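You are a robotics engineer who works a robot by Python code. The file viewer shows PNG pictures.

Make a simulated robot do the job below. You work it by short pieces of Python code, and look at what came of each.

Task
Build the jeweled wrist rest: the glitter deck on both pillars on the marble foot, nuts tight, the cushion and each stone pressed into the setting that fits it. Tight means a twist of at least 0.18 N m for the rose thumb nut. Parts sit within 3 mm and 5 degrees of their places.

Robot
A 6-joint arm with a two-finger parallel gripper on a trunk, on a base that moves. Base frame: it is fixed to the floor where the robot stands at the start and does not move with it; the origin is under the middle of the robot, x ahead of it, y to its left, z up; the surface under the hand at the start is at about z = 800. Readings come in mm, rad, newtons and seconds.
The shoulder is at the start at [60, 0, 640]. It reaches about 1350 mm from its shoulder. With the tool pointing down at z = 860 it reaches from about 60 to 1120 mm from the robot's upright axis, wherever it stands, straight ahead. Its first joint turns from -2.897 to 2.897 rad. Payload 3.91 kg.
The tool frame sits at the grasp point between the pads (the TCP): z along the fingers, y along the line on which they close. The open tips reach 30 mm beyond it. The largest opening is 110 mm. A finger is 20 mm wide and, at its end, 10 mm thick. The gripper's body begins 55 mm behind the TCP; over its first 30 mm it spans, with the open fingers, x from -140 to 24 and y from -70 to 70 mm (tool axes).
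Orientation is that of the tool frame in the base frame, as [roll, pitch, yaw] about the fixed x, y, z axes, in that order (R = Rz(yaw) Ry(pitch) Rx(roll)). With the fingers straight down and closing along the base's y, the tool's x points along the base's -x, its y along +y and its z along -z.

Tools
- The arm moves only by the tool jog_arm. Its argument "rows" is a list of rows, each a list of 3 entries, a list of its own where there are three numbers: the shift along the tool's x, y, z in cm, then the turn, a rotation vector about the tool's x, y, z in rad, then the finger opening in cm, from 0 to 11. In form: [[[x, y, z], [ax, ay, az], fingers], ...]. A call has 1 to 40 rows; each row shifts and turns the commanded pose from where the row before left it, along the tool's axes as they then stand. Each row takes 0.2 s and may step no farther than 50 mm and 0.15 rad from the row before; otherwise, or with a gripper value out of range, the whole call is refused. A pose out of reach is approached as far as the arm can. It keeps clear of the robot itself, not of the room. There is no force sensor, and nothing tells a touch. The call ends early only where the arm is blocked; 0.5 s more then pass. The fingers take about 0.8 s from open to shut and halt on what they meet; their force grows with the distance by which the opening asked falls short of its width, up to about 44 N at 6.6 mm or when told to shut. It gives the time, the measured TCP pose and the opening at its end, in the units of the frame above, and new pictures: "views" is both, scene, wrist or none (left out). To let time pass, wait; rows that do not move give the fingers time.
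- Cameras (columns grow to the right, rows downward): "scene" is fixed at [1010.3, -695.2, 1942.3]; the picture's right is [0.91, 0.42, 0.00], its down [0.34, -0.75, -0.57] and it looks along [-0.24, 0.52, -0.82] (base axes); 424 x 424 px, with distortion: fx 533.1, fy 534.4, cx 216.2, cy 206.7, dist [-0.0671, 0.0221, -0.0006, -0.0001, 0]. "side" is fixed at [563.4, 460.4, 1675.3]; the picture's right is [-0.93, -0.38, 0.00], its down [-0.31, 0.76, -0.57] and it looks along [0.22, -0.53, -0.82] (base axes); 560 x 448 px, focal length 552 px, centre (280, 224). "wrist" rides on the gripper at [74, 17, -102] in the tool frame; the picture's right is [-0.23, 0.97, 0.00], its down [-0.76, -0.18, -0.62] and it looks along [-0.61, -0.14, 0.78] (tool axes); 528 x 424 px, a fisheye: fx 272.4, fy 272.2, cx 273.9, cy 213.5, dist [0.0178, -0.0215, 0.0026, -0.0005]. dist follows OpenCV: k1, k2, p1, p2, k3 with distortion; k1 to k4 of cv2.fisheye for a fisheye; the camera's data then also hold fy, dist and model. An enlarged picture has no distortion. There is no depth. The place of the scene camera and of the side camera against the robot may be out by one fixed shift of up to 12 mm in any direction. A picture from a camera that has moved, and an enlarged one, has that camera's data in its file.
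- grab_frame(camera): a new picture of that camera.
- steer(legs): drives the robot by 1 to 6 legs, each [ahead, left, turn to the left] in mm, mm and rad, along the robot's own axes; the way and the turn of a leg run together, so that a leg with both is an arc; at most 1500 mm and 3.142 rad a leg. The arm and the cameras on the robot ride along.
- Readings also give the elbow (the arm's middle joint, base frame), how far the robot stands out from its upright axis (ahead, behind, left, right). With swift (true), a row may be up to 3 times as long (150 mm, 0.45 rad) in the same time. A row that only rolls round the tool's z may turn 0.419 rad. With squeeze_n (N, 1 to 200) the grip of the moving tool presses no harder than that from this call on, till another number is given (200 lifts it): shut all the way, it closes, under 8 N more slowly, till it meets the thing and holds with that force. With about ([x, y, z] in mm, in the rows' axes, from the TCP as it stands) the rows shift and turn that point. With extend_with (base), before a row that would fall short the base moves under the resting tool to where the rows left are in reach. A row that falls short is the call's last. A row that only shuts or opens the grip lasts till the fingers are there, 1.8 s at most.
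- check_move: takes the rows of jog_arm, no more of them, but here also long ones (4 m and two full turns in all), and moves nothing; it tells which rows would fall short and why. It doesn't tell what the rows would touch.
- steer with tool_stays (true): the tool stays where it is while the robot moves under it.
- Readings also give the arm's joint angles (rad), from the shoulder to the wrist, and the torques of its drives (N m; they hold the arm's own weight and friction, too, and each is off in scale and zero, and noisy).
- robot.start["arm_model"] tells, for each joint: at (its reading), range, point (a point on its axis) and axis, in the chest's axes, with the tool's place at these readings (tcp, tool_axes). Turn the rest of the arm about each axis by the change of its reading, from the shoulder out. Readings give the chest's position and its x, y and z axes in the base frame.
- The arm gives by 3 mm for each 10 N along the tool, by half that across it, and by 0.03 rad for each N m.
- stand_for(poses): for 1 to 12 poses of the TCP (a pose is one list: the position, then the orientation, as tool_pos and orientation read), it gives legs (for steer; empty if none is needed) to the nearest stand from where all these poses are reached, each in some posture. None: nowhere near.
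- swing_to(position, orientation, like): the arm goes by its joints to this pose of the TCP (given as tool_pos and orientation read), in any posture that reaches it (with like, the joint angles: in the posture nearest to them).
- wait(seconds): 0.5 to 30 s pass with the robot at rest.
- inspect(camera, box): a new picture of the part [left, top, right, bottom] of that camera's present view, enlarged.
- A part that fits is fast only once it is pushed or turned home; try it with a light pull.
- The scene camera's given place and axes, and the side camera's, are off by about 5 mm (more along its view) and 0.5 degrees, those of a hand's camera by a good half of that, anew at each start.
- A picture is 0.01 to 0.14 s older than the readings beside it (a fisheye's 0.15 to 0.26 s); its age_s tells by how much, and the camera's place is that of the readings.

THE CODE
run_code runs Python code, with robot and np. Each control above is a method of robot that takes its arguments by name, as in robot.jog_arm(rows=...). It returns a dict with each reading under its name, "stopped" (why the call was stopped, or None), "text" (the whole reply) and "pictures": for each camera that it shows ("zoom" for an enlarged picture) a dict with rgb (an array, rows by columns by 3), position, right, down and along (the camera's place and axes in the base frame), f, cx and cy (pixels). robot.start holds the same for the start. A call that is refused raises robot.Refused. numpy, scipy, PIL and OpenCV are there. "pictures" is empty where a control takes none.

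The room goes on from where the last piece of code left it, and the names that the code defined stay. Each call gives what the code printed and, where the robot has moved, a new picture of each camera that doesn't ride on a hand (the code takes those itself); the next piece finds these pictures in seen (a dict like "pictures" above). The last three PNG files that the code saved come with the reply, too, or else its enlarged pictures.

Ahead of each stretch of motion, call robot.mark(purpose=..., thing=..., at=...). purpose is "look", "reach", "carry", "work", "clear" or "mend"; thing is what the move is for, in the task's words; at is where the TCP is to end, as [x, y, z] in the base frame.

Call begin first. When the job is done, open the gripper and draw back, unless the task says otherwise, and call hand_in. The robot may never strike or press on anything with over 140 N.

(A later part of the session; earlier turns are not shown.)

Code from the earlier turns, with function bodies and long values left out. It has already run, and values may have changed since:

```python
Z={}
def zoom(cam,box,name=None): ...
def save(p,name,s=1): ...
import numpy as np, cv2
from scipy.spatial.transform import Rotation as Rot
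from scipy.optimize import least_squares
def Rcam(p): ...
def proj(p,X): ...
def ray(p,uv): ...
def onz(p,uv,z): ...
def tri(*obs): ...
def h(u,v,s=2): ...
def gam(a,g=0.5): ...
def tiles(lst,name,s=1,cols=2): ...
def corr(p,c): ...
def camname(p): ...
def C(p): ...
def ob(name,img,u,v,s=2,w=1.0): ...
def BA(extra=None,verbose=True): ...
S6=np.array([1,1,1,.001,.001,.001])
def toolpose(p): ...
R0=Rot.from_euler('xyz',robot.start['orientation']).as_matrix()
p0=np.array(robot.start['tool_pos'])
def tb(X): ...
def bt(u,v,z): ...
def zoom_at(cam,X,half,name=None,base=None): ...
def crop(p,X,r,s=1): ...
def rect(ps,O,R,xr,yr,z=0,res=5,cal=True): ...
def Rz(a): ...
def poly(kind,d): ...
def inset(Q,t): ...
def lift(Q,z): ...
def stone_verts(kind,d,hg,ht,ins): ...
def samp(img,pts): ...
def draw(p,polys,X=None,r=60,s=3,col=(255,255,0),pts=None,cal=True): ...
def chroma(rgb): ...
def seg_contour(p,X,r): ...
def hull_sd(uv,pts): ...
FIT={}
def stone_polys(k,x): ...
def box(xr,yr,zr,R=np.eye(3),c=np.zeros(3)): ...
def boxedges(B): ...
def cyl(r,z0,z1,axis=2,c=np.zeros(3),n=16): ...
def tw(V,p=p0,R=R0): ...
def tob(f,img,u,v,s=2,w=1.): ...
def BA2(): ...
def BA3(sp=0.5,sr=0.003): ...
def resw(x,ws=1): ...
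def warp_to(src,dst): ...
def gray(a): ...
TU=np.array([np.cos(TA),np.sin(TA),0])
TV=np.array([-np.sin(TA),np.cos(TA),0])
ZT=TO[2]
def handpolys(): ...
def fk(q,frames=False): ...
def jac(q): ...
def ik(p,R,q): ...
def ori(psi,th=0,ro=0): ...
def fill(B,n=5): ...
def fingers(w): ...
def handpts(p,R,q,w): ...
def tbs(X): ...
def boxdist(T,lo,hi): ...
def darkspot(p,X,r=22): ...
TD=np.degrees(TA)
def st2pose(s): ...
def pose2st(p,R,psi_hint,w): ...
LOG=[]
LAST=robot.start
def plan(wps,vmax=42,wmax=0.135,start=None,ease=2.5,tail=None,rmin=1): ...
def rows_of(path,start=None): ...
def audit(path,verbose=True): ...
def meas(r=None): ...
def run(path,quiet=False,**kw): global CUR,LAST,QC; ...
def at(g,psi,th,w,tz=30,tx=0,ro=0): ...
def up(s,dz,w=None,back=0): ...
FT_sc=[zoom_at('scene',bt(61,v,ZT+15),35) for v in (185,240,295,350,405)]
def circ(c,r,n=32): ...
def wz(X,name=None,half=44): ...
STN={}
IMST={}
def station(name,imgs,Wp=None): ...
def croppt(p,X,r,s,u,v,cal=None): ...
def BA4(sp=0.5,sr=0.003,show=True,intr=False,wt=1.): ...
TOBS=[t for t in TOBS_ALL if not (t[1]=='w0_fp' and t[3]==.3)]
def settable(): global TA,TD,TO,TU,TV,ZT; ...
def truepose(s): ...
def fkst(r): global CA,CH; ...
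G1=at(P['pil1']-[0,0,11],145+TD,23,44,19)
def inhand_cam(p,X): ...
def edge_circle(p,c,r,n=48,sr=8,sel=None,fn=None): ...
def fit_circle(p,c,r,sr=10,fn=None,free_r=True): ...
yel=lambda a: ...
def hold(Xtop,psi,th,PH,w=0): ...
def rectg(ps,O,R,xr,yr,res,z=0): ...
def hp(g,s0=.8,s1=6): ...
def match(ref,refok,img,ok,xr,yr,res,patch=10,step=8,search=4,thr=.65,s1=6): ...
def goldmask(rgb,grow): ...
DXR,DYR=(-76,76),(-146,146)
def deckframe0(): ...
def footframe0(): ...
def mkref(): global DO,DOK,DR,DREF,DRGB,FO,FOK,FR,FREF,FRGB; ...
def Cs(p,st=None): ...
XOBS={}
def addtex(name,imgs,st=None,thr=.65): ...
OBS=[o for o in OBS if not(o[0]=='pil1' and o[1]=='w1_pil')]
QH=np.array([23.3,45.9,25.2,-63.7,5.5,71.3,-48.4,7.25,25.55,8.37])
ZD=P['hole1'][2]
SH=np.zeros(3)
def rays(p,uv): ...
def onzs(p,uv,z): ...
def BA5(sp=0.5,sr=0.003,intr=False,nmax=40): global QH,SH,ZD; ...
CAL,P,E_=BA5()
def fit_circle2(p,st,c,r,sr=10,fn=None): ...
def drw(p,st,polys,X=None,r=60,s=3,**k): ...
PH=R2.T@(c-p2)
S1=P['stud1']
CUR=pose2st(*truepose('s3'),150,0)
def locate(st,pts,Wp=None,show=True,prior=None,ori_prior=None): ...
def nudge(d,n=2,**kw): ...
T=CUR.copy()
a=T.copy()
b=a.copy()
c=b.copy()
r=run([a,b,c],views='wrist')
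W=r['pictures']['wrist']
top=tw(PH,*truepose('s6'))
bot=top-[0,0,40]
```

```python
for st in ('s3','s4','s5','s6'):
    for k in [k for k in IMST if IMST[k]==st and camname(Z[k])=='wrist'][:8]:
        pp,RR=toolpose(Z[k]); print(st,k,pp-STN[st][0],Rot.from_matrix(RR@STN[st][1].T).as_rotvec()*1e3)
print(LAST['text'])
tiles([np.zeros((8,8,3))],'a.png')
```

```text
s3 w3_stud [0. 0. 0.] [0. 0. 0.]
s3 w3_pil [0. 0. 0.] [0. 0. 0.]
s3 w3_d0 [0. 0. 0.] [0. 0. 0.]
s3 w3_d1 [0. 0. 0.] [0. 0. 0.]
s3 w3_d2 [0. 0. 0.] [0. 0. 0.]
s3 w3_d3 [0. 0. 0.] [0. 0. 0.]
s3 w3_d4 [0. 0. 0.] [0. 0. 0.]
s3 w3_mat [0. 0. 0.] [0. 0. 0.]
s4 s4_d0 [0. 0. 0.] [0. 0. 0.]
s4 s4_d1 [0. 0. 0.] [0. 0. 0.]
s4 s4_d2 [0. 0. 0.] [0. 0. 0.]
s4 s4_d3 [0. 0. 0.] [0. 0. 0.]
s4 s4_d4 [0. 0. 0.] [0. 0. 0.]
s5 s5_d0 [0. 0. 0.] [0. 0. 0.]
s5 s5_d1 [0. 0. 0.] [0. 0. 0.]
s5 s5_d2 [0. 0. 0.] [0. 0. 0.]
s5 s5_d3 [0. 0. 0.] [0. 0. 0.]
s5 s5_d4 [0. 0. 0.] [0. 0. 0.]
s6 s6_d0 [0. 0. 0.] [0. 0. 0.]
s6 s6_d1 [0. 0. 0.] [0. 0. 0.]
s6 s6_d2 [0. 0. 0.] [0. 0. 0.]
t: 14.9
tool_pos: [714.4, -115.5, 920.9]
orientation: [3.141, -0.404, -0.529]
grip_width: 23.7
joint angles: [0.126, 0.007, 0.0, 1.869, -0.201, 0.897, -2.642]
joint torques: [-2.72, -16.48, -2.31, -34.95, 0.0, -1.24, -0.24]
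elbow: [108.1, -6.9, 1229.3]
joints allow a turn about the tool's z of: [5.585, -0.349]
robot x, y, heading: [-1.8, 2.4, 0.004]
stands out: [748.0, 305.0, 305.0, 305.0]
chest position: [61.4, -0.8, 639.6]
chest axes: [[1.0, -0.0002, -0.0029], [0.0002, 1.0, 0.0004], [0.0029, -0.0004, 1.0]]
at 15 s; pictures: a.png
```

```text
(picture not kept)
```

```python
r=nudge([0,-0.4,-8],3); print(r['joint angles'])
zoom_at('scene',S1+[0,0,10],35,'x6'); zoom_at('side',S1,37,'x7')
tiles([crop(Z['x6'],S1-[0,0,5],100,3),crop(Z['x7'],S1-[0,0,15],100,3)],'a.png')
```

```text
t 15.8 stopped: None | meas [ 715.3  -116.2   912.5   149.69   23.03   -0.09   23.7 ] | meas-cmd [-1.57  0.62  2.16  0.17 -0.31 -0.26] | tq [ -0.4  -16.55 -35.42  -0.21  -1.5   -0.26]
[0.127, 0.012, 0.0, 1.88, -0.201, 0.887, -2.642]
at 16 s; pictures: scene, side, a.png
```

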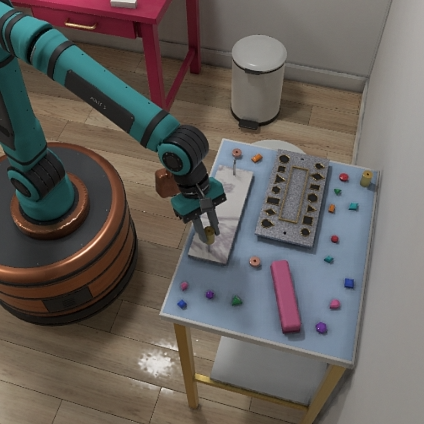

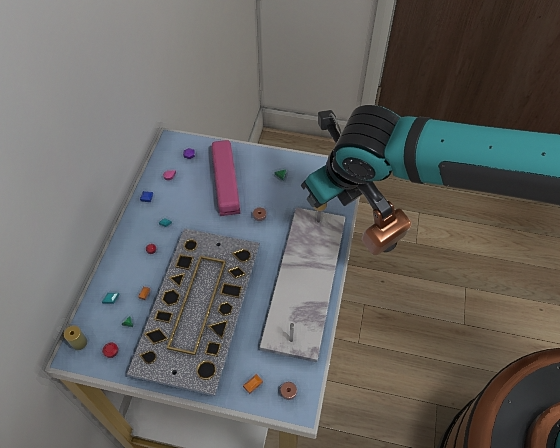

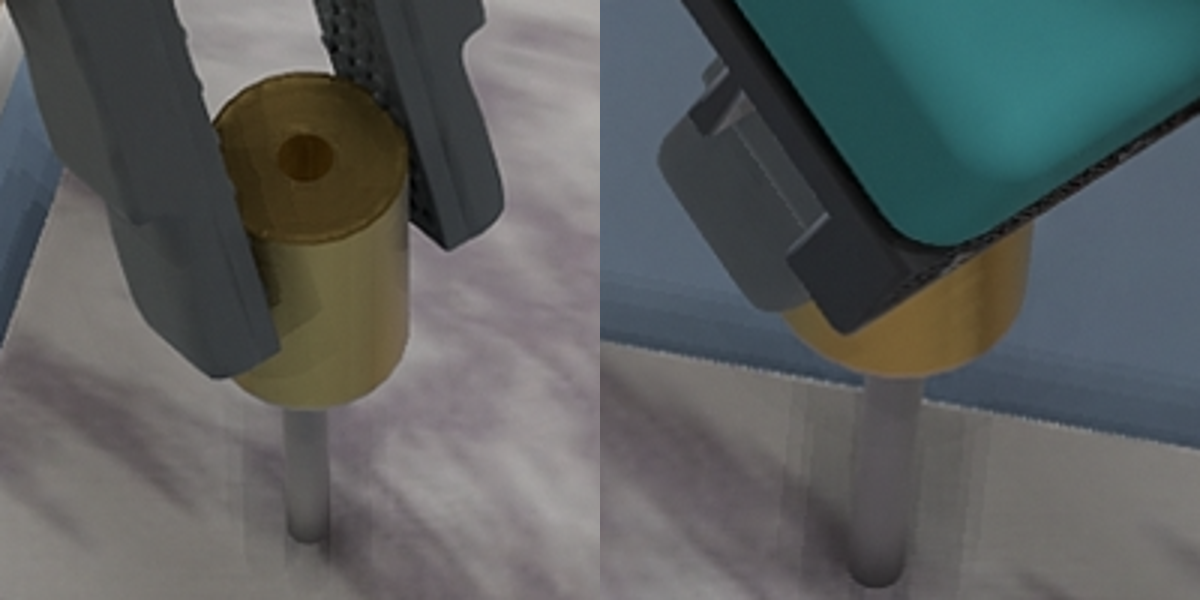

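```python
T=CUR.copy(); T[2]-=53.0
r=run(plan([T],vmax=11,ease=2),views='wrist'); W=r['pictures']['wrist']; print(r['joint angles'])
zoom_at('scene',S1-[0,0,30],35,'x6'); wz(S1-[0,0,20],'w7')
tiles([drw(Z['x6'],None,[circ([S1[0],S1[1],FO[2]],13),circ([S1[0],S1[1],FO[2]+40],13)],S1-[0,0,35],100,2.6),Z['w7']],'a.png')
```

```text
t 17.4 stopped: None | meas [ 714.9  -115.5   862.4   149.58   23.49    0.21   23.8 ] | meas-cmd [-1.97  1.32  5.06  0.06  0.15  0.03] | tq [ -1.19 -15.83 -29.34  -0.26   0.21  -0.29]
[0.127, 0.035, 0.0, 1.951, -0.22, 0.782, -2.613]
at 17 s; pictures: scene, side, a.png
```

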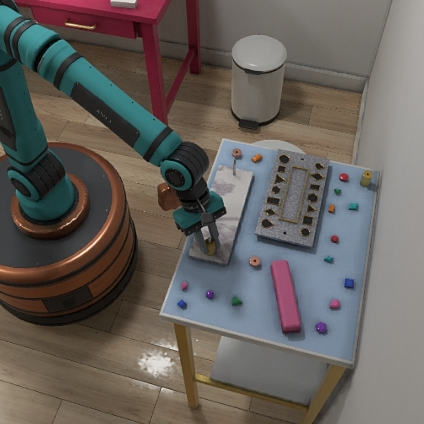

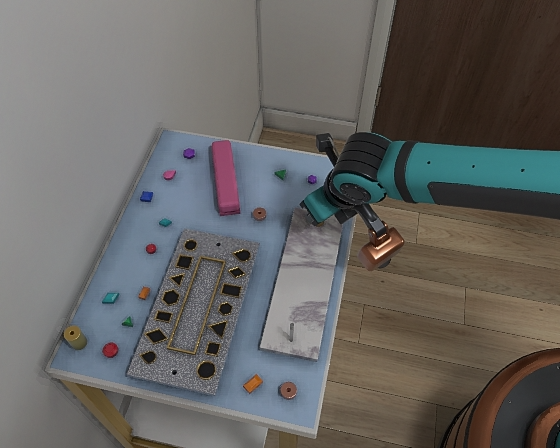

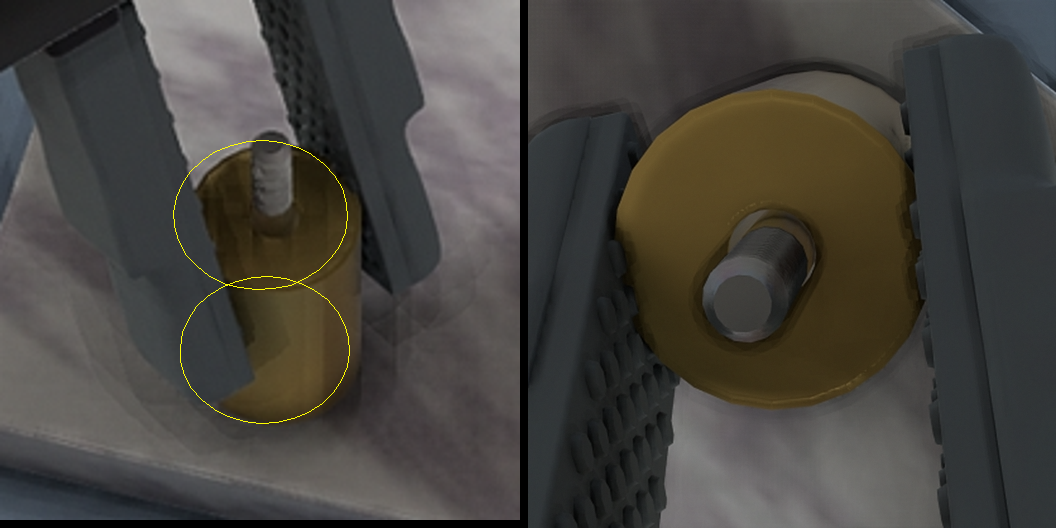

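```python
# keep CUR as the long-run mean of where the hand really goes
CUR[:3]+=[-1.9,0.1,1.6]; CUR[3:6]+=[0,-0.15,-0.15]
G2=at(P['pil2']-[0,0,11],144+TD,24,44,19); PRE=up(G2,12,back=28)
a=up(CUR,1.5,w=42)
w1=up(a,38,back=12); w2=up(a,72,back=12,w=44); w2[:3]+=[45,45,0]; w3=up(PRE,35); w3[:3]+=[-70,-70,0]
path=plan([w1,w2,w3,PRE],start=a); audit(np.vstack([a,path])); audit([G2])
robot.mark(purpose='clear',thing='pillar',at=[round(float(x),1) for x in w1[:3]])
run([up(CUR,0,w=42)],quiet=True)
robot.mark(purpose='reach',thing='second pillar',at=[round(float(x),1) for x in G2[:3]])
r=run(path,views='wrist'); W=r['pictures']['wrist']
wz(P['pil2'],'w8_pil'); tp=locate('s8',[(45,110),(45,60)])
c,rad,e=fit_circle2(Z['w8_pil'],'s8',P['pil2'],12.9,20,yel); print(c,rad,e,c-P['pil2'])
tiles([W,drw(Z['w8_pil'],'s8',[circ(c,rad)],s=1),Z['s8_d0']],'a.png',cols=3)
```

```text
rows 16 min wall 19 body-z 58 tip-z 29.7 joint margin 0.37 q end [-0.33  0.57  1.17 -0.33  1.13 -2.24]
rows 1 min wall 10 body-z 41 tip-z 15.0 joint margin 0.77 q end [-0.32  0.59  1.2  -0.33  1.07 -2.23]
t 21.6 stopped: None | meas [987.2  259.1  882.6  152.73  23.89   0.09  43.8 ] | meas-cmd [-1.83  1.72 -0.72 -0.5  -0.11  0.09] | tq [ -0.46 -38.43 -35.72  -0.77  -0.68  -0.31]
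s8 n 7 med 0.27 true [985.67 256.29 882.59 152.62  23.74   0.1 ] true-cmd [-3.36 -1.09 -0.73 -0.61 -0.26  0.1 ]
[1005.98  248.82  839.38] 12.915989643520131 0.033130715200114125 [-0.12  0.05  0.  ]
at 22 s; pictures: scene, side, a.png
```

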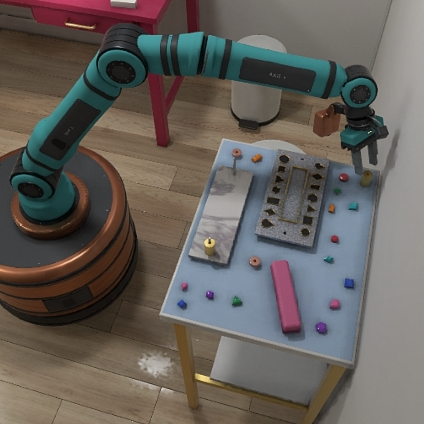

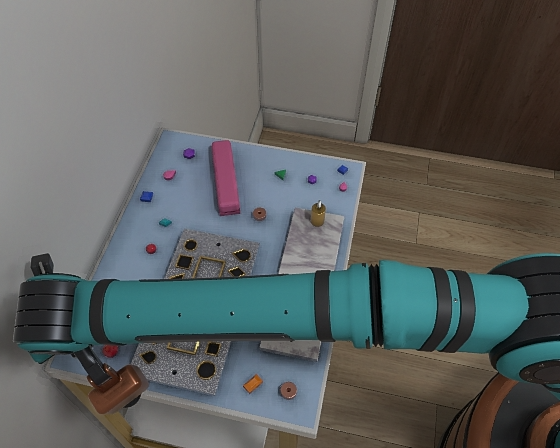

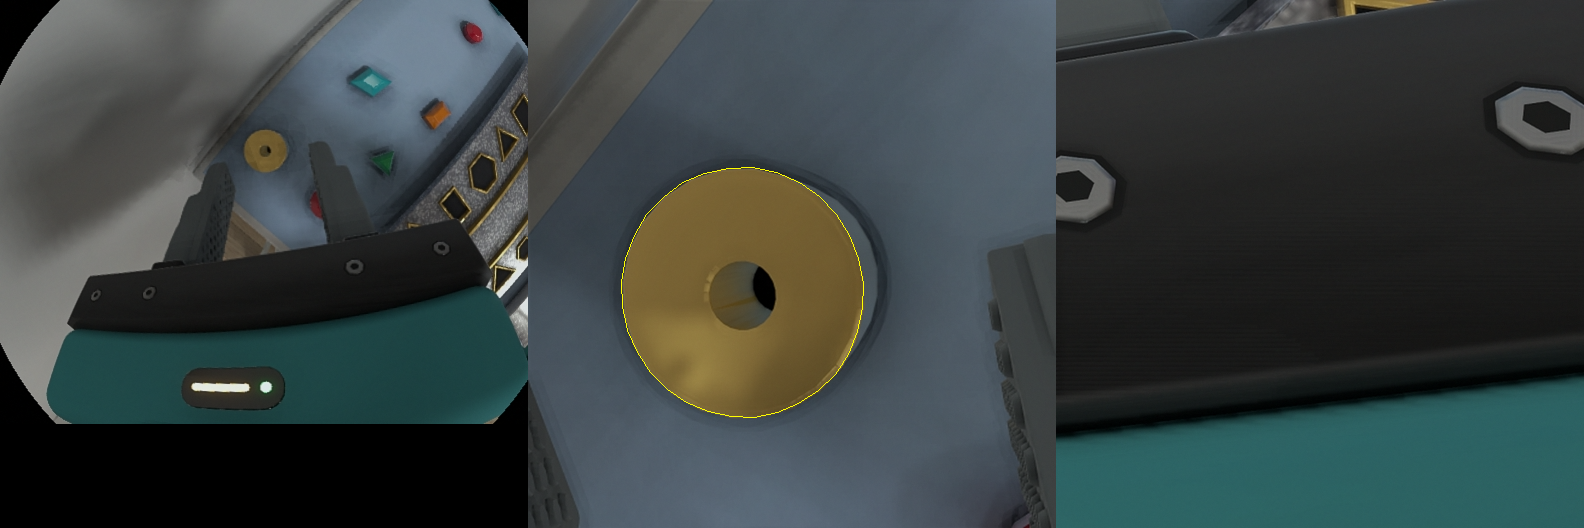

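```python
for k in E_: print(k,E_[k]/S6)
for k in ('rhoL','recS','triS','rndS'): wz(np.r_[FIT[k][:2]+[5,2],ZT+5],'w8_'+k); station('s8',['w8_'+k])
def rigid2(a,b,w=None):
    "b ~ Rz(t) a + d (robust)"
    s=least_squares(lambda x:(a@Rz(x[2])[:2,:2].T+x[:2]-b).ravel(),np.r_[np.median(b-a,0),0],loss='cauchy',f_scale=.15); return s.x,np.median(np.abs(s.fun))
FREF_sc,ok,FRGB_sc=rectg([C(p) for p in FT_sc],FO,FR,DXR,DYR,4); gx,gy=np.meshgrid(np.arange(608)/4-76,146-np.arange(1168)/4)
FOK_sc=ok&(abs(gx)<46)&(abs(gy)<143)&~((gx>-30)&(gx<25)&(gy>-128)&(gy<-65))&(gy<115)
FO0,FR0=FO.copy(),FR.copy()
def footnow(cam='scene',show=True):
    ims=[zoom_at(cam,FO0+FR0@[0,v,0],35 if cam=='scene' else 37) for v in (-110,-55,0,55,110)]
    g,ok,rgb=rectg([C(p) for p in ims],FO0,FR0,DXR,DYR,4)
    ref,rok=(FREF_sc,FOK_sc) if cam=='scene' else (FREF,FOK)
    m=match(ref,rok,g,ok,DXR,DYR,4,14,4,search=6,thr=.85,s1=10); x,e=rigid2(m[:,:2],m[:,2:4])
    if show: print(cam,len(m),x[:2],np.degrees(x[2]),e,'y range',m[:,1].min(),m[:,1].max())
    return FO0+FR0@[x[0],x[1],0],FR0@Rz(x[2]),rgb
Fo,Fr,rgb=footnow('scene')
HS=np.linalg.norm((P['stud2']-P['stud1'])[:2])/2
print(Fo+Fr@[0,-HS,62],Fo+Fr@[0,HS,62],P['stud1'],P['stud2'])
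tiles([FRGB_sc,rgb],'a.png',.8); tiles([Z['w8_'+k] for k in ('rhoL','recS','triS','rndS')],'b.png')
```

```text
s0 [ 0.    0.27 -0.44 -4.1   0.14  0.71]
s1 [-0.01 -0.84 -0.28  3.87 -2.43  3.33]
s3 [ 0.    0.66  1.33  0.81 -3.49  2.83]
s2 [-0.01 -0.16 -0.07  2.21 -0.86  4.94]
s4 [-0.19 -0.88 -1.49 -1.44 -2.6   1.77]
s5 [-1.08 -0.33  0.74 -1.14 -1.11  2.29]
s5b [-1.04 -0.38  0.74 -0.96 -0.97  2.51]
s6 [ 1.12  0.37  0.3   0.54 -4.29  0.48]
s8 [-1.84 -5.18 -0.47  0.69  0.32 -0.73]
scene 456 [ 0.99 -0.25] 0.44262511991082815 0.015096368336017019 y range -131.0 105.0
[ 721.63 -120.28  876.47] [680.73 120.22 876.47] [ 719.68 -120.35  876.39] [680.64 120.46 875.82]
at 22 s; pictures: a.png, b.png
```

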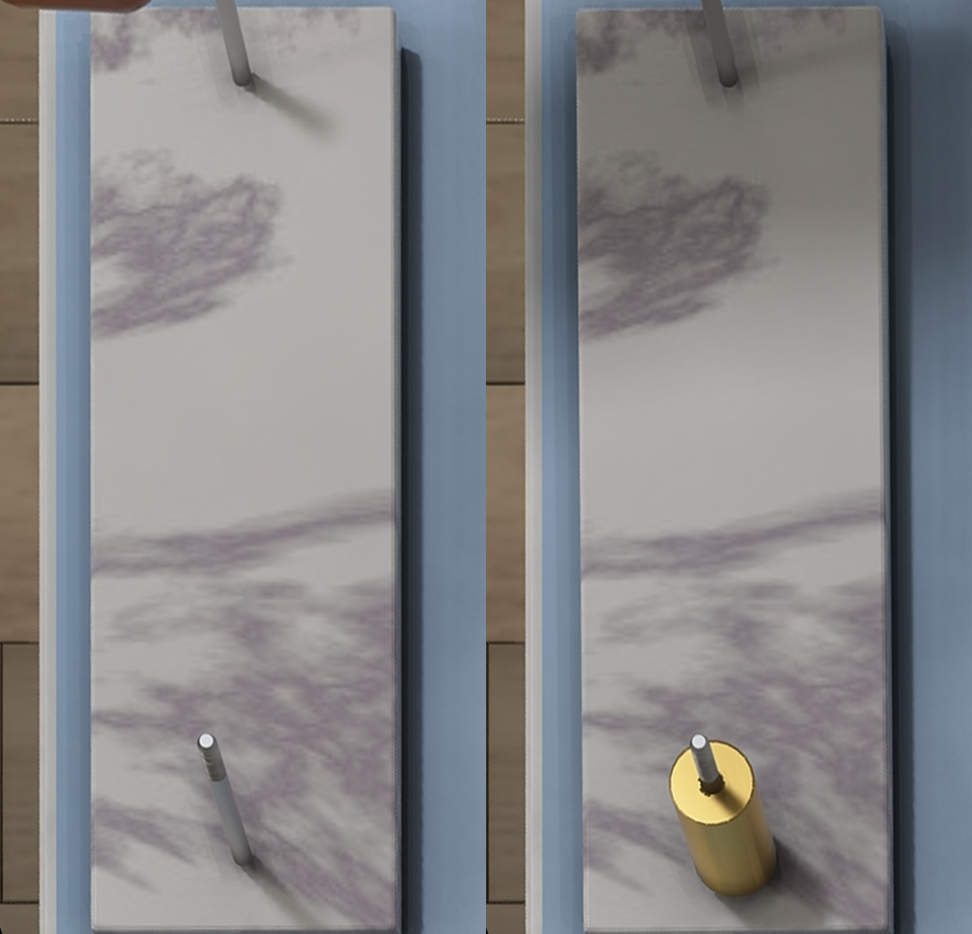

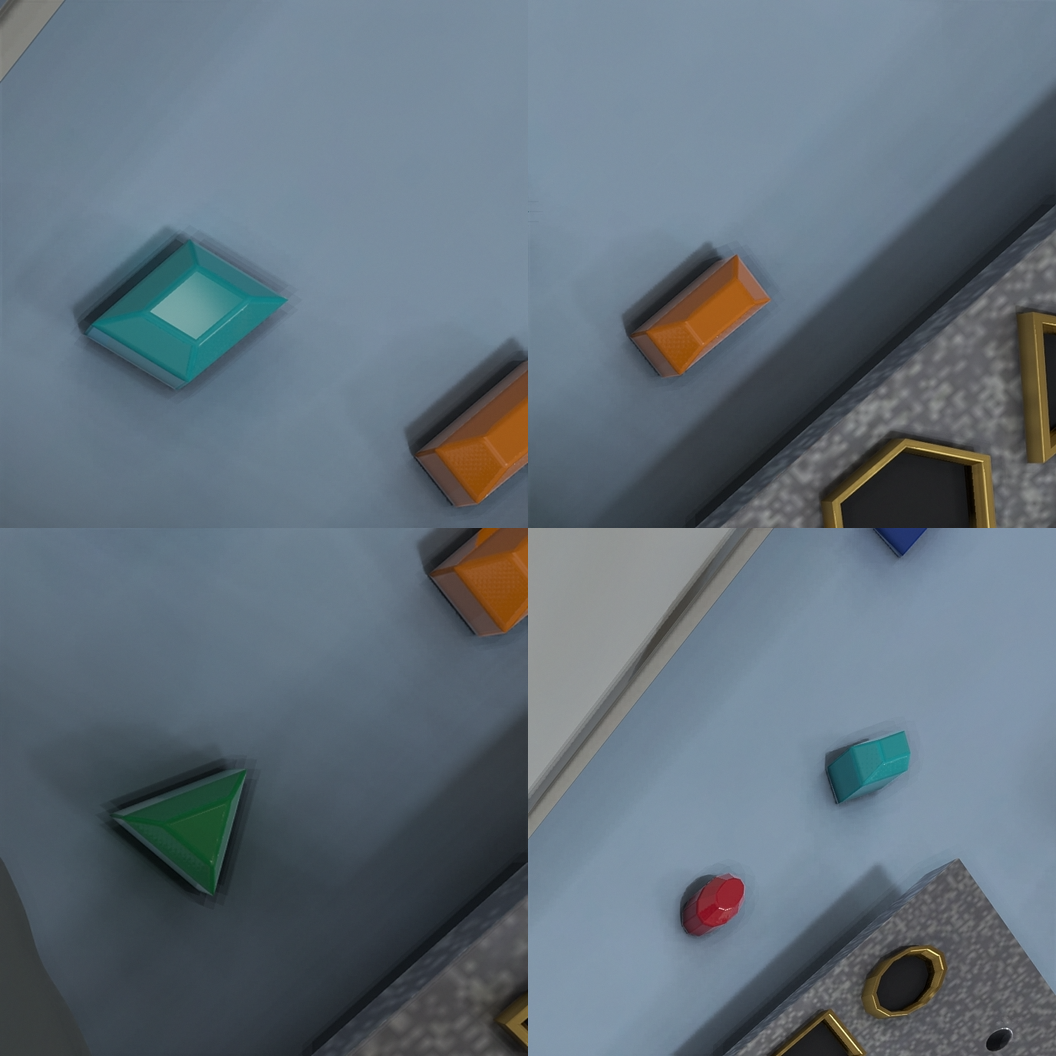

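```python
print(STN['s8'][0],LAST['tool_pos'],CUR)
tp=locate('s8',[(55,-100),(55,-20),(55,30)],prior=pose2st(*truepose('s8'),150,0)); print(E_['s8']/S6)
c,rad,e=fit_circle2(Z['w8_pil'],'s8',P['pil2'],12.9,20,yel); print(c,rad,e,c-P['pil2'])
zoom_at('scene',P['pil2']+[0,0,60],35,'x8'); pp,RR=truepose('s8')
q=QH; pl=[circ(tw([q[0],y,q[3]],pp,RR),1.5) for y in (q[1],q[2],-q[1],-q[2])]+[tw([[10,s*22,30],[-10,s*22,30],[-10,s*22,-20],[10,s*22,-20]],pp,RR) for s in (1,-1)]
save(drw(Z['x8'],None,pl,s=2),'a.png')
for k in ('s0','s1','s2','s3','s4','s5','s6','s8'): print(k,STN[k][0])
print([L[1][:3] for L in LOG])
```

```text
[987.51 261.47 883.06] [987.2, 259.1, 882.6] [989.03 257.38 883.32 153.23  24.     0.    44.  ]
s8 n 143 med 0.17 true [985.73 256.38 882.89 152.62  23.8    0.12] true-cmd [-3.3  -1.   -0.43 -0.61 -0.2   0.12]
[-1.78 -5.09 -0.17  0.43 -0.78 -0.72]
[1006.1   248.94  839.38] 12.941947848678362 0.033043013329129955 [0.01 0.17 0.  ]
s0 [ 641.81 -143.01 1159.41]
s1 [1017.4     3.48  898.54]
s2 [1034.48   -0.76  846.3 ]
s3 [ 741.99 -111.73  935.62]
s4 [ 711.21 -115.39  929.5 ]
s5 [ 712.65 -116.01  923.07]
s6 [ 712.49 -115.99  920.83]
s8 [987.51 261.47 883.06]
[array([1017.9,    3.7,  898.7]), array([1035.8,    0.6,  847.2]), array([ 740.5, -109.8,  936.7]), array([ 710.8, -116.4,  928.5]), array([ 711.9, -115.7,  923.3]), array([ 714.4, -115.5,  920.9]), array([ 715.3, -116.2,  912.5]), array([ 714.9, -115.5,  862.4]), array([ 714.9, -115.7,  858.4]), array([987.2, 259.1, 882.6])]
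at 22 s; pictures: a.png
```

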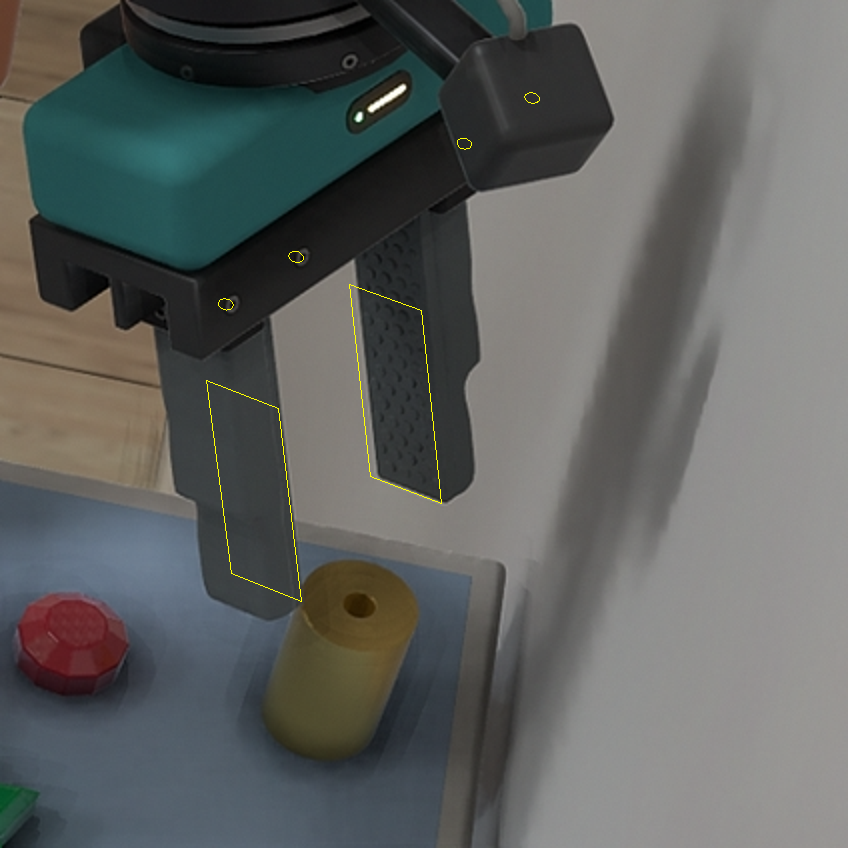

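```python
def rel(a,b,base):
    pa,Ra=st2pose(a); pb,Rb=st2pose(b); p,R=st2pose(base); return pose2st(p+R@Ra.T@(pb-pa),R@Ra.T@Rb,b[3],b[6])
starts={0:pose2st(p0,R0,0,110),1:np.array([1017.39,3.05,898.61,154.38,23.11,-0.19,0]),3:np.array([741.99,-111.07,936.95,149.52,23.34,0.17,0]),8:LOG[7][0]+[-1.9,.1,1.6,0,-.15,-.15,0]}
ch=np.array([642,-142.7,1159.4,0,0,0,110.]); CH_=[]
for i,L in enumerate(LOG):
    ch=rel(starts.get(i,LOG[i-1][0]),L[0],ch); CH_.append(ch)
    LOG[i]=(ch.copy(),)+tuple(L[1:])
CUR=ch.copy()
SI={'s1':0,'s2':1,'s3':2,'s4':3,'s5':4,'s6':5,'s8':9}
for s_,i in SI.items(): print(s_,'true-cmd',(pose2st(*truepose(s_),150,0)-CH_[i])[:6],'read-cmd',(LOG[i][1]-CH_[i])[:6],'cam-cmd',(pose2st(*STN[s_],150,0)-CH_[i])[:6])
```

```text
s1 true-cmd [-1.43 -0.16  1.52 -0.15  0.08  0.05] read-cmd [-0.92  0.9   1.95 -0.22  0.11 -0.26] cam-cmd [-1.42  0.68  1.79 -0.23  0.05 -0.23]
s2 true-cmd [-1.82  0.9   2.02 -0.27 -0.12  0.2 ] read-cmd [-0.49  2.42  3.   -0.34 -0.12  0.19] cam-cmd [-1.81  1.06  2.1  -0.49 -0.11  0.05]
s3 true-cmd [ 2.85 -0.98 -0.59  0.26  0.34  0.17] read-cmd [ 1.36  0.29 -0.84  0.37  0.15  0.15] cam-cmd [ 2.84 -1.64 -1.92  0.15  0.19  0.02]
s4 true-cmd [ 0.79 -1.1   0.9   0.25  0.24  0.08] read-cmd [ 0.57 -1.24  1.39  0.37  0.09  0.09] cam-cmd [ 0.98 -0.23  2.39  0.15  0.07  0.08]
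s5 true-cmd [-3.7   0.08  0.97 -0.01 -0.13 -0.1 ] read-cmd [-3.37  0.72  0.46  0.11 -0.25 -0.08] cam-cmd [-2.62  0.41  0.24 -0.15 -0.22 -0.07]
s6 true-cmd [-3.27  0.8   2.8  -0.02 -0.13 -0.26] read-cmd [-2.47  0.92  2.56  0.17 -0.19 -0.21] cam-cmd [-4.39  0.43  2.5   0.02 -0.33 -0.42]
s8 true-cmd [-3.3  -1.   -0.43 -0.61 -0.2   0.12] read-cmd [-1.83  1.72 -0.72 -0.5  -0.11  0.09] cam-cmd [-1.52  4.09 -0.26 -0.55 -0.23  0.07]
at 22 s; pictures: none, as the robot has not moved
```

```python
old=[c.copy() for c in CH_]
old[1]=G1.copy(); old[1][6]=0
old[3]=rel(CH_[2],CH_[3],starts[3]); old[8]=starts[8].copy()
new=[CH_[0],CH_[1]]
for i in range(2,10): new.append(rel(starts.get(i,old[i-1]),old[i],new[-1]))
CH_=new
for i in range(10): LOG[i]=(CH_[i].copy(),)+tuple(LOG[i][1:])
CUR=CH_[-1].copy(); CUR[6]=44
for s_,i in SI.items(): print(s_,'true-cmd',(pose2st(*truepose(s_),150,0)-CH_[i])[:6],'read-cmd',(LOG[i][1]-CH_[i])[:6],'cam-cmd',(pose2st(*STN[s_],150,0)-CH_[i])[:6])
print(CUR)
```

```text
s1 true-cmd [-1.43 -0.16  1.52 -0.15  0.08  0.05] read-cmd [-0.92  0.9   1.95 -0.22  0.11 -0.26] cam-cmd [-1.42  0.68  1.79 -0.23  0.05 -0.23]
s2 true-cmd [-1.82  0.9   2.02 -0.27 -0.12  0.2 ] read-cmd [-0.49  2.42  3.   -0.34 -0.12  0.19] cam-cmd [-1.81  1.06  2.1  -0.49 -0.11  0.05]
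s3 true-cmd [ 1.16 -0.24  0.88  0.14  0.41  0.22] read-cmd [-0.32  1.03  0.63  0.25  0.22  0.19] cam-cmd [ 1.16 -0.9  -0.45  0.04  0.26  0.06]
s4 true-cmd [-0.89 -0.31  2.32  0.13  0.31  0.13] read-cmd [-1.1  -0.45  2.82  0.25  0.16  0.13] cam-cmd [-0.69  0.56  3.82  0.03  0.14  0.12]
s5 true-cmd [-2.4  -0.28  1.65  0.13  0.28  0.12] read-cmd [-2.07  0.36  1.14  0.25  0.16  0.13] cam-cmd [-1.32  0.05  0.91 -0.01  0.19  0.14]
s6 true-cmd [-1.93  0.44  3.49  0.12  0.28 -0.04] read-cmd [-1.14  0.56  3.25  0.31  0.22  0.01] cam-cmd [-3.05  0.07  3.18  0.15  0.08 -0.21]
s8 true-cmd [-4.55 -0.48  2.55 -0.47  0.06  0.16] read-cmd [-3.08  2.24  2.26 -0.36  0.16  0.14] cam-cmd [-2.77  4.61  2.72 -0.41  0.03  0.12]
[990.28 256.86 880.34 153.09  23.74  -0.05  44.  ]
at 22 s; pictures: none, as the robot has not moved
```

```python
for st in ('s4','s5','s6','s8'):
    for k in [k for k in IMST if IMST[k]==st and k.startswith(st+'_d')][:3]: addtex(k,[Z[k]],st,.75)
OBS.append(('pil2','w8_pil',proj(Cs(Z['w8_pil'],'s8'),c)[0],1))
station('s8',['x8']); tob(lambda q:[q[0],q[1],q[3]],'x8',230,303,2); tob(lambda q:[q[0],q[2],q[3]],'x8',300,257,2)
OBS=[o for o in OBS if o[1]!='w3_mat']
READ={'s0':(p0,R0)}; READ.update({s_:st2pose(LOG[i][1]) for s_,i in SI.items()})
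CMDS={s_:st2pose(LOG[i][0]) for s_,i in SI.items()}
for k in ('s5b',): STN.pop(k,None); E_.pop(k,None)
import inspect as _i
def BA6(sp=1.0,sr=0.003,nmax=30):
    global QH,ZD,SH
    names=sorted({o[0] for o in OBS}); X0=np.array([P[n] if n in P else tri(*[(C(Z[o[1]]),o[2]) for o in OBS if o[0]==n])[0] for n in names]); idx={n:i for i,n in enumerate(names)}
    sn=[s for s in STN if s in READ]; ns=len(sn); ims=sorted({o[1] for o in OBS}|{o[1] for o in TOBS})
    grp={im:[o for o in OBS if o[1]==im] for im in ims}; tg={im:[o for o in TOBS if o[1]==im] for im in ims}
    XS={k:(v[0],v[1],v[2][ii],v[3][ii]) for k,v in XOBS.items() for ii in [np.linspace(0,len(v[2])-1,min(len(v[2]),nmax*(4 if k=='scene' else 1))).astype(int)]}
    RD=np.array([np.r_[READ[s][0]-STN[s][0],Rot.from_matrix(READ[s][1]@STN[s][1].T).as_rotvec()] for s in sn])
    def unpack(x): return {'scene':x[0:6]*S6,'side':x[6:12]*S6,'wrist':x[12:18]*S6},x[18:21],x[21:31],x[31],x[32:32+6*ns].reshape(-1,6)*S6,x[32+6*ns:].reshape(-1,3)
    def res(x,lab=None):
        cal,sh,q,zd,e,X=unpack(x); r=[]; Es=Rot.from_rotvec(e[:,3:]).as_matrix(); cc={}
        def cam(p,st):
            nm=camname(p); key=(nm,st if nm=='wrist' else None)
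            if key not in cc:
                c=corr(p,cal[nm]); R=np.array([c['right'],c['down'],c['along']]); o=c['position']
                if nm=='wrist': i=sn.index(st); pp=STN[st][0]; o=pp+e[i,:3]+Es[i]@(o-pp); R=R@Es[i].T
                cc[key]=(o,R,nm)
            return cc[key]
        def pr(p,st,pts):
            o,R,nm=cam(p,st); c=(np.array(pts)-o)@R.T; return c[:,:2]/c[:,2:]*p['f']+[p['cx'],p['cy']]
        for im in ims:
            st=IMST.get(im); pts=[X[idx[o[0]]] for o in grp[im]]
            if tg[im]: i=sn.index(st); pts+=[tw(o[0](q),STN[st][0]+e[i,:3],Es[i]@STN[st][1]) for o in tg[im]]
            d=(pr(Z[im],st,pts)-[o[2] for o in grp[im]+tg[im]])*np.array([o[3] for o in grp[im]+tg[im]])[:,None]/.6; r.append(d.ravel())
            if lab is not None: lab.append((im,d))
        ps=Z['sd_deck']; o,R,_=cam(ps,None)
        for k,(p,st,a,b) in XS.items():
            dd=np.c_[(a-[ps['cx'],ps['cy']])/ps['f'],np.ones(len(a))]@R; Xd=o+dd*((zd-o[2])/dd[:,2])[:,None]
            d=(pr(p,st,Xd)-b)/.3; r.append(d.ravel())
            if lab is not None: lab.append((k,d))
        for k in ['scene','side']:
            R=Rcam(robot.start['pictures'][k]); r+=[(cal[k][:3]-R@sh)/[3,3,6],cal[k][3:]/0.006]
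        sg=np.array([sp,sp,sp,sr,sr,sr])
        r+=[sh/6,cal['wrist'][:3]/[1.8,1.8,3],cal['wrist'][3:]/0.0035,(e/sg).ravel(),((e-RD)/sg).ravel()]
        z=np.array([X[idx[n],2] for n in names if n.startswith('mat')]); r.append((z-z.mean())/0.1)
        r.append(np.array([X[idx[n],2]-zd for n in ('hole1','hole2')])/.1)
        return np.concatenate(r)
    x0=np.r_[CAL['scene']/S6,CAL['side']/S6,CAL['wrist']/S6,SH,QH,ZD,np.ravel([E_.get(k,np.zeros(6))/S6 for k in sn]),X0.ravel()]
    x=x0.copy()
    for it in range(6):
        f=res(x); J=np.array([(res(x+1e-3*np.eye(len(x))[i])-f)/1e-3 for i in range(len(x))]).T
        w=(1+(f/2)**2)**-.25; dx=np.linalg.lstsq(J*w[:,None],-f*w,rcond=None)[0]; x+=dx
        if np.abs(dx).max()<.02: break
    f=res(x); cov=np.linalg.inv((J*w[:,None]).T@(J*w[:,None])); sd=np.sqrt(np.diag(cov))
    cal,SH,QH,ZD,e,X=unpack(x)
    for k in cal: print(k,cal[k][:3],np.degrees(cal[k][3:]))
    print('sd wrist',sd[12:18],'q',QH,'zd %.2f cost %.0f'%(ZD,np.sum(4*(np.sqrt(1+(f/2)**2)-1))),it)
    for s_,a,b in zip(sn,e/S6,(e-RD)/S6): print(s_,a,b)
    lab=[]; res(x,lab); print([(im,round(float(np.sqrt((d**2).mean())),1)) for im,d in lab if np.sqrt((d**2).mean())>.8])
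    return cal,{n:X[idx[n]] for n in names},dict(zip(sn,e))
CAL,P,E_=BA6(); settable(); mkref()
for n in ('mat_mm','mat_pp','stud1','stud2','hole1','hole2','pil1','pil2','ft_mm','ft_pp','nut1','nut2'): print(n,P[n],tb(P[n])-[0,0,ZT])
for s_,i in SI.items(): print(s_,'true-cmd',(pose2st(*truepose(s_),150,0)-CH_[i])[:6])
save(np.zeros((8,8,3)),'a.png')
```

```text
s4_d0 175 shift [ 0.03 -0.02] sd [0.02 0.02] ncc 0.98
s4_d1 148 shift [-0.04  0.02] sd [0.03 0.01] ncc 0.98
s4_d2 255 shift [ 0.01 -0.01] sd [0.03 0.02] ncc 0.97
s5_d0 175 shift [ 0.02 -0.  ] sd [0.02 0.01] ncc 0.98
s5_d1 150 shift [-0.01 -0.  ] sd [0.02 0.01] ncc 0.98
s5_d2 254 shift [ 0.02 -0.02] sd [0.03 0.02] ncc 0.97
s6_d0 178 shift [ 0.04 -0.03] sd [0.03 0.03] ncc 0.98
s6_d1 146 shift [-0.01  0.02] sd [0.03 0.01] ncc 0.98
s6_d2 259 shift [-0.02  0.01] sd [0.04 0.01] ncc 0.97
s8_d0 87 shift [-0.03 -0.02] sd [0.01 0.03] ncc 0.98
s8_d1 68 shift [0.03 0.01] sd [0.02 0.01] ncc 0.97
s8_d2 32 shift [-0.03 -0.  ] sd [0.04 0.01] ncc 0.96
Traceback (most recent call last):
  File "code47", line 50, in BA6
    f=res(x); J=np.array([(res(x+1e-3*np.eye(len(x))[i])-f)/1e-3 for i in range(len(x))]).T
  File "code47", line 33, in res
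    d=(pr(Z[im],st,pts)-[o[2] for o in grp[im]+tg[im]])*np.array([o[3] for o in grp[im]+tg[im]])[:,None]/.6; r.append(d.ravel())
       ~~^^^^^^^^^^^^^^
  File "code47", line 29, in pr
    o,R,nm=cam(p,st); c=(np.array(pts)-o)@R.T; return c[:,:2]/c[:,2:]*p['f']+[p['cx'],p['cy']]
           ~~~^^^^^^
  File "code47", line 25, in cam
    if nm=='wrist': i=sn.index(st); pp=STN[st][0]; o=pp+e[i,:3]+Es[i]@(o-pp); R=R@Es[i].T
                      ~~~~~~~~^^^^
ValueError: None is not in list
at 22 s; pictures: none, as the robot has not moved
```

```python
station('s8',['w8_pil'])
CAL,P,E_=BA6(); settable(); mkref()
for n in ('mat_mm','mat_pp','stud1','stud2','hole1','hole2','pil1','pil2','ft_mm','ft_pp','nut1','nut2'): print(n,P[n],tb(P[n])-[0,0,ZT])
for s_,i in SI.items(): print(s_,'true-cmd',(pose2st(*truepose(s_),150,0)-CH_[i])[:6])
save(np.zeros((8,8,3)),'a.png')
```

```text
scene [-0.72  9.91  3.99] [ 0.23 -0.32  0.  ]
side [-1.4   6.93  9.74] [-0.22  0.16  0.05]
wrist [2.3  2.14 3.34] [ 0.09 -0.03  0.27]
sd wrist [0.09 0.26 0.34 0.77 0.7  0.55] q [ 23.39  45.99  25.25 -63.81   5.52  71.16 -48.03   7.36  25.49   8.38] zd 820.81 cost 181 4
s0 [-0.08  0.88 -0.05 -3.59 -0.62  0.96] [-0.47  0.47 -0.04 -3.09  0.39  1.08]
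s1 [ 0.75  0.1  -0.54  3.29 -2.17  2.82] [ 0.24 -0.12 -0.69  4.19 -1.49  2.9 ]
s3 [ 0.22  1.28  1.37  1.1  -2.51  3.03] [ 1.7  -0.64  0.29 -1.09 -2.1  -1.6 ]
s2 [ 0.76  0.27  0.3   2.28 -0.78  3.96] [-0.56 -1.09 -0.59  0.24 -0.09  0.3 ]
s4 [-0.13 -0.31 -1.37 -1.3  -1.73  1.89] [ 0.28  0.7  -0.37 -1.27 -1.26 -2.07]
s5 [-0.95  0.24  0.75 -0.73 -0.26  2.59] [-0.2  -0.07  0.52 -0.92 -0.8  -1.96]
s6 [ 1.19  0.97  0.4   0.62 -3.42  0.54] [-0.72  0.48  0.33 -1.17  0.35 -3.63]
s8 [-1.01 -3.68 -0.28  0.64  0.55 -0.95] [-0.69 -1.31  0.18  1.32  2.61 -1.97]
[('sc_c2', 1.2), ('sc_c3', 1.2), ('sd_f', 1.3), ('w0_fp', 0.9), ('w0_near', 0.9), ('w0_s1', 0.8), ('x3', 1.4), ('x4', 2.2), ('x8', 1.7)]
mat_mm [ 686.77 -302.44  798.79] [0. 0. 0.]
mat_pp [1027.83  304.08  798.79] [433.94 543.95   0.  ]
stud1 [ 719.79 -119.66  876.08] [ 61.92 175.11  77.3 ]
stud2 [680.68 121.64 875.52] [ 62.02 419.56  76.73]
hole1 [869.05   0.64 820.81] [228.54 269.91  22.02]
hole2 [830.07 241.45 820.82] [228.69 513.86  22.03]
pil1 [1042.28   -4.21  838.91] [398.74 237.34  40.12]
pil2 [1006.89  250.38  839.02] [404.65 494.31  40.23]
ft_mm [ 676.55 -149.2   813.96] [ 14.5  152.89  15.17]
ft_pp [723.47 150.52 814.3 ] [108.89 441.2   15.52]
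nut1 [830.71 -97.98 813.35] [174.87 178.72  14.56]
nut2 [655.17 197.51 813.03] [ 49.01 498.54  14.24]
s1 true-cmd [-0.68  0.79  1.26 -0.16  0.08  0.01]
s2 true-cmd [-1.05  1.33  2.4  -0.32 -0.12  0.2 ]
s3 true-cmd [1.38 0.38 0.93 0.16 0.35 0.2 ]
s4 true-cmd [-0.83  0.25  2.45  0.14  0.26  0.11]
s5 true-cmd [-2.27  0.29  1.66  0.15  0.23  0.11]
s6 true-cmd [-1.86  1.04  3.58  0.13  0.23 -0.06]
s8 true-cmd [-3.77  0.93  2.44 -0.47 -0.01  0.14]
at 22 s; pictures: a.png
```

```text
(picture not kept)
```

```python
WALL=444.
OFF=np.array([-3.0,1.0,2.3,-0.4,0,0.1,0])
G2=at(P['pil2']-[0,0,11],144+TD,24,42,19); audit([G2])
robot.mark(purpose='reach',thing='second pillar',at=[round(float(x),1) for x in G2[:3]])
T=G2-OFF
r=run(np.vstack([plan([T],vmax=20,ease=2),up(T,0,w=0)]),views='wrist',squeeze_n=35); W=r['pictures']['wrist']
wz(P['pil2'],'w9_pil'); tp=locate('s9',[(55,-100),(55,-20),(55,30)],prior=np.r_[G2[:6],0])
c,rad,e=fit_circle2(Z['w9_pil'],'s9',P['pil2'],12.95,20,yel); print(c,rad,e,c-P['pil2'])
p2,R2=truepose('s9'); PH=R2.T@(c-p2); AX=R2.T@[0,0,1.]; print(PH,AX)
tiles([W,drw(Z['w9_pil'],'s9',[circ(c,rad)],s=1)],'a.png')
```

```text
rows 1 min wall 10 body-z 41 tip-z 15.1 joint margin 0.77 q end [-0.32  0.59  1.19 -0.34  1.07 -2.23]
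t 24.2 stopped: None | meas [1001.8   256.4   845.    153.7    23.84   -0.09   23.4 ] | meas-cmd [-1.19  3.54  1.92  0.07 -0.16  0.01] | tq [ -0.15 -39.67 -35.85  -0.71  -0.61  -0.31]
s9 n 8 med 0.27 true [1002.38  255.97  844.31  153.6    23.78   -0.05] true-cmd [-0.6   3.11  1.23 -0.03 -0.22  0.05]
[1007.28  251.54  839.02] 13.961067189832326 0.3143157066271485 [0.39 1.16 0.  ]
[3.68 1.79 7.4 ] [ 0.4   0.   -0.92]
at 24 s; pictures: scene, side, a.png
```

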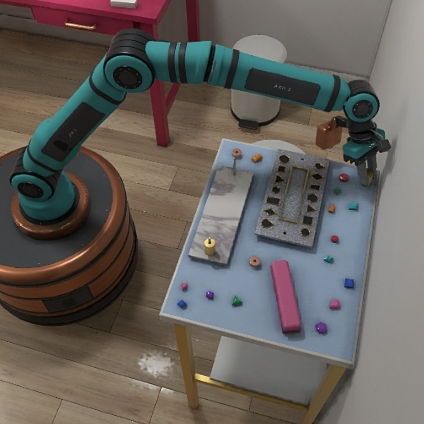

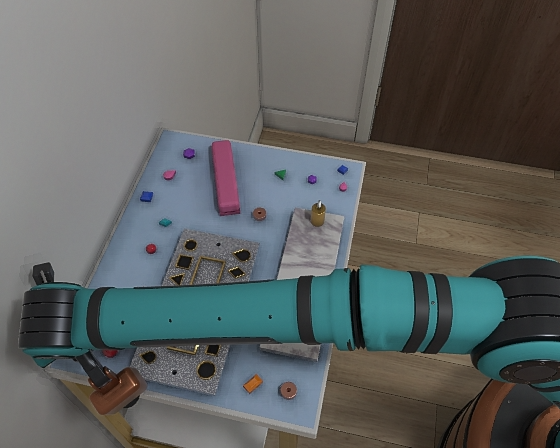

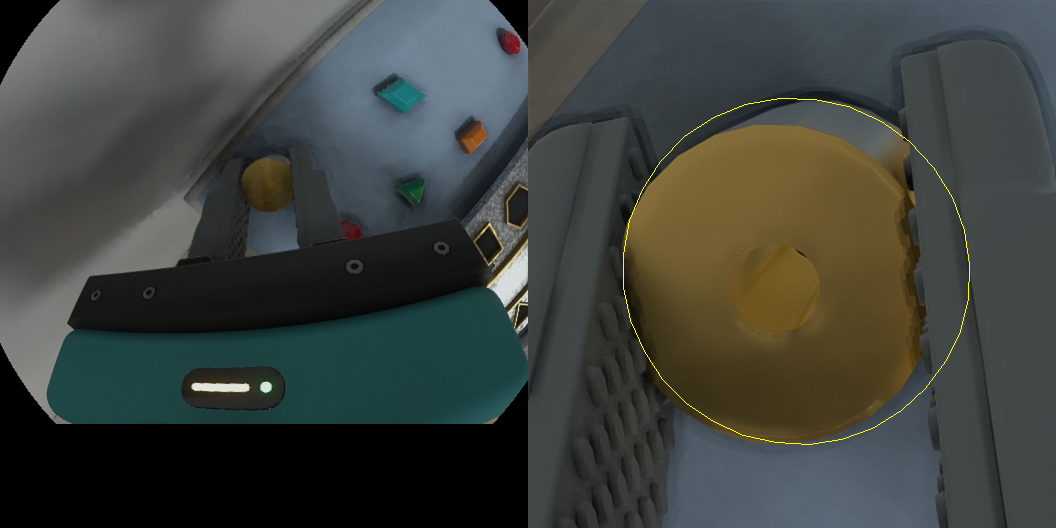

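```python
c0=onz(Cs(Z['w9_pil'],'s9'),(248,285),P['pil2'][2])
c,rad,e=fit_circle2(Z['w9_pil'],'s9',c0,12.95,8,yel); PH=R2.T@(c-p2); print(c,rad,e,PH)
FREF_sc,ok,FRGB_sc=rectg([C(p) for p in FT_sc],FO,FR,DXR,DYR,4); FO0,FR0=FO.copy(),FR.copy(); HS=122.0
Fo,Fr,rgb=footnow('scene'); S1=Fo+Fr@[0,-HS,62]; S2=Fo+Fr@[0,HS,62]; print(S1,S2)
OFF=np.array([-1.5,1.0,2.0,0,0.1,0.1,0])
H2=hold(S2+[0,0,40+6],140+TD,23.8,PH)-OFF; F2=hold(S2+[0,0,-22],140+TD,23.8,PH)
w1=up(CUR,26); w1[:3]-=TU*7; w2=up(CUR,70); w2[:3]-=TU*60+TV*10; w3=up(H2,22); w3[:3]+=TU*45+TV*10; w4=up(H2,12)
path=plan([w1,w2,w3,w4,H2],vmax=36,ease=3.5); audit(path); print(path[-4:,:3]-H2[:3])
robot.mark(purpose='carry',thing='second pillar',at=[round(float(x),1) for x in F2[:3]])
r=run(path,views='wrist'); W=r['pictures']['wrist']
tp=locate('s10',[(-35,110),(35,110),(-30,40),(35,40),(-30,-40)])
top=tw(PH,*truepose('s10')); bot=top-[0,0,40]; print('bottom - stud',bot-S2)
wz(top,'w10_pil'); print(fit_circle2(Z['w10_pil'],'s10',top,12.9,8,yel)[0]-top)
zoom_at('scene',S2+[0,0,10],35,'x6'); zoom_at('side',S2,37,'x7')
pl=[circ(top,13),circ(bot,13),circ(top,3.5),circ(S2-[0,0,62],3)]
tiles([drw(Z['x6'],None,pl,S2,90,3.2),drw(Z['x7'],None,pl,S2-[0,0,10],110,2.6)],'a.png')
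```

```text
[1007.52  253.37  839.02] 12.949545455678736 0.039886575359066256 [3.14 0.04 7.16]
scene 456 [ 0.99 -0.25] 0.4437507835425201 0.014379793229650772 y range -131.0 105.0
[ 721.71 -119.37  876.01] [680.81 121.17 876.01]
rows 15 min wall 14 body-z 45 tip-z 19.2 joint margin 0.67 q end [-0.29 -0.02  1.89 -0.36  1.01 -2.16]
[[30.96 12.33 21.42]
 [ 7.78  3.09 17.08]
 [ 0.    0.    6.38]
 [ 0.    0.    0.  ]]
t 27.6 stopped: None | meas [676.4  126.2  926.7  149.4   23.66  -0.15  23.4 ] | meas-cmd [-0.98  3.05  1.41  0.17 -0.04 -0.05] | tq [ -0.83 -15.89 -35.56  -0.75  -0.44  -0.3 ]
s10 n 480 med 0.16 true [677.6  125.82 927.62 149.23  23.71  -0.22] true-cmd [ 0.23  2.67  2.32  0.    0.01 -0.12]
bottom - stud [1.71 1.65 6.32]
[ 0.01 -0.02  0.  ]
at 28 s; pictures: scene, side, a.png
```

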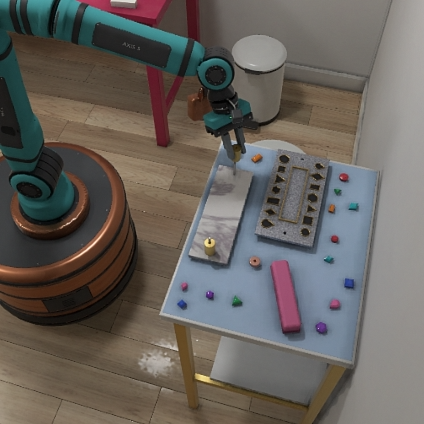

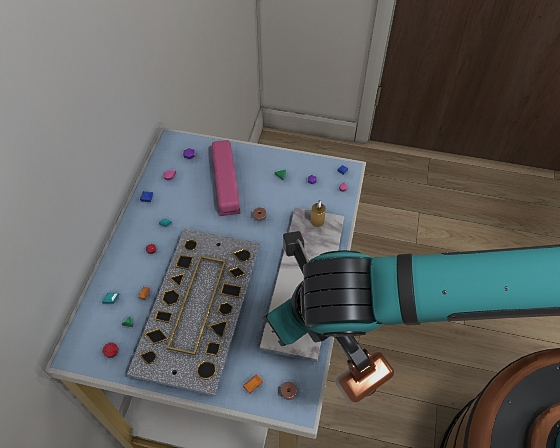

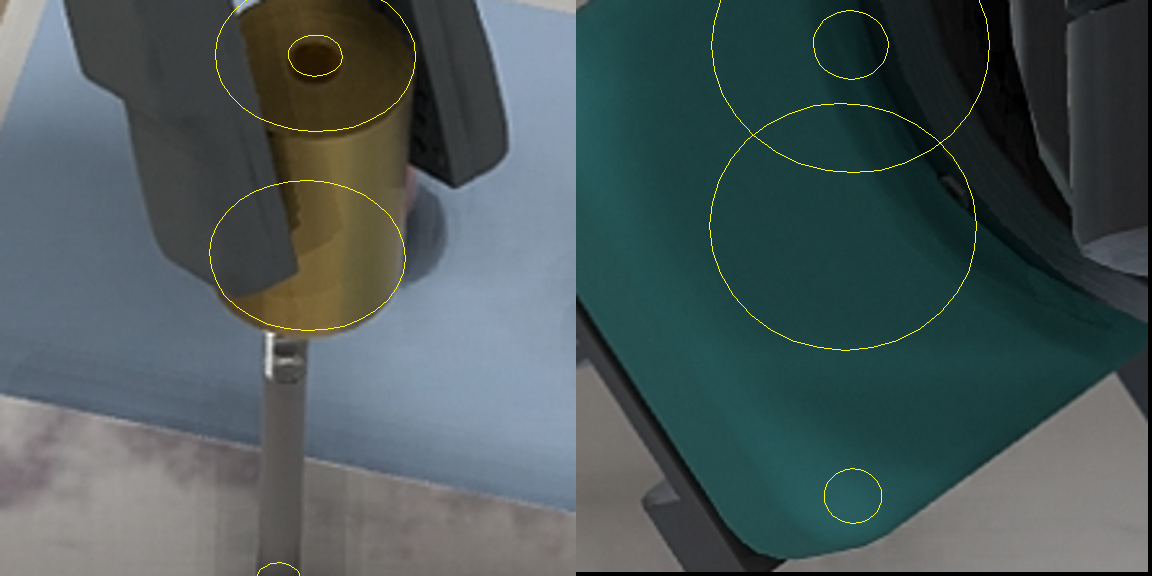

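```python
a=CUR.copy(); a[:3]+=[-1.5,-1.6,-1.5]; b=a.copy(); b[2]-=3.0
r=run([a,b],views='wrist'); W=r['pictures']['wrist']
tp=locate('s11',[(-35,110),(35,110),(-30,40),(35,40),(-30,-40)])
top=tw(PH,*truepose('s11')); bot=top-[0,0,40]; print('bottom - stud',bot-S2)
zoom_at('scene',S2+[0,0,0],35,'x6')
pl=[circ(top,13),circ(bot,13),circ(top,3.5),circ(S2-[0,0,62],3)]
tiles([drw(Z['x6'],None,pl,S2-[0,0,8],110,3.2)],'a.png',cols=1)
```

```text
t 28.4 stopped: None | meas [676.7  124.   922.8  149.4   23.66  -0.15  23.4 ] | meas-cmd [ 0.82  2.45  2.01  0.17 -0.04 -0.05] | tq [ -0.15 -16.2  -35.05  -0.79  -0.66  -0.27]
s11 n 481 med 0.16 true [675.96 124.37 923.41 149.23  23.73  -0.18] true-cmd [ 0.08  2.82  2.62  0.    0.03 -0.08]
bottom - stud [0.07 0.21 2.11]
at 28 s; pictures: scene, side, a.png
```

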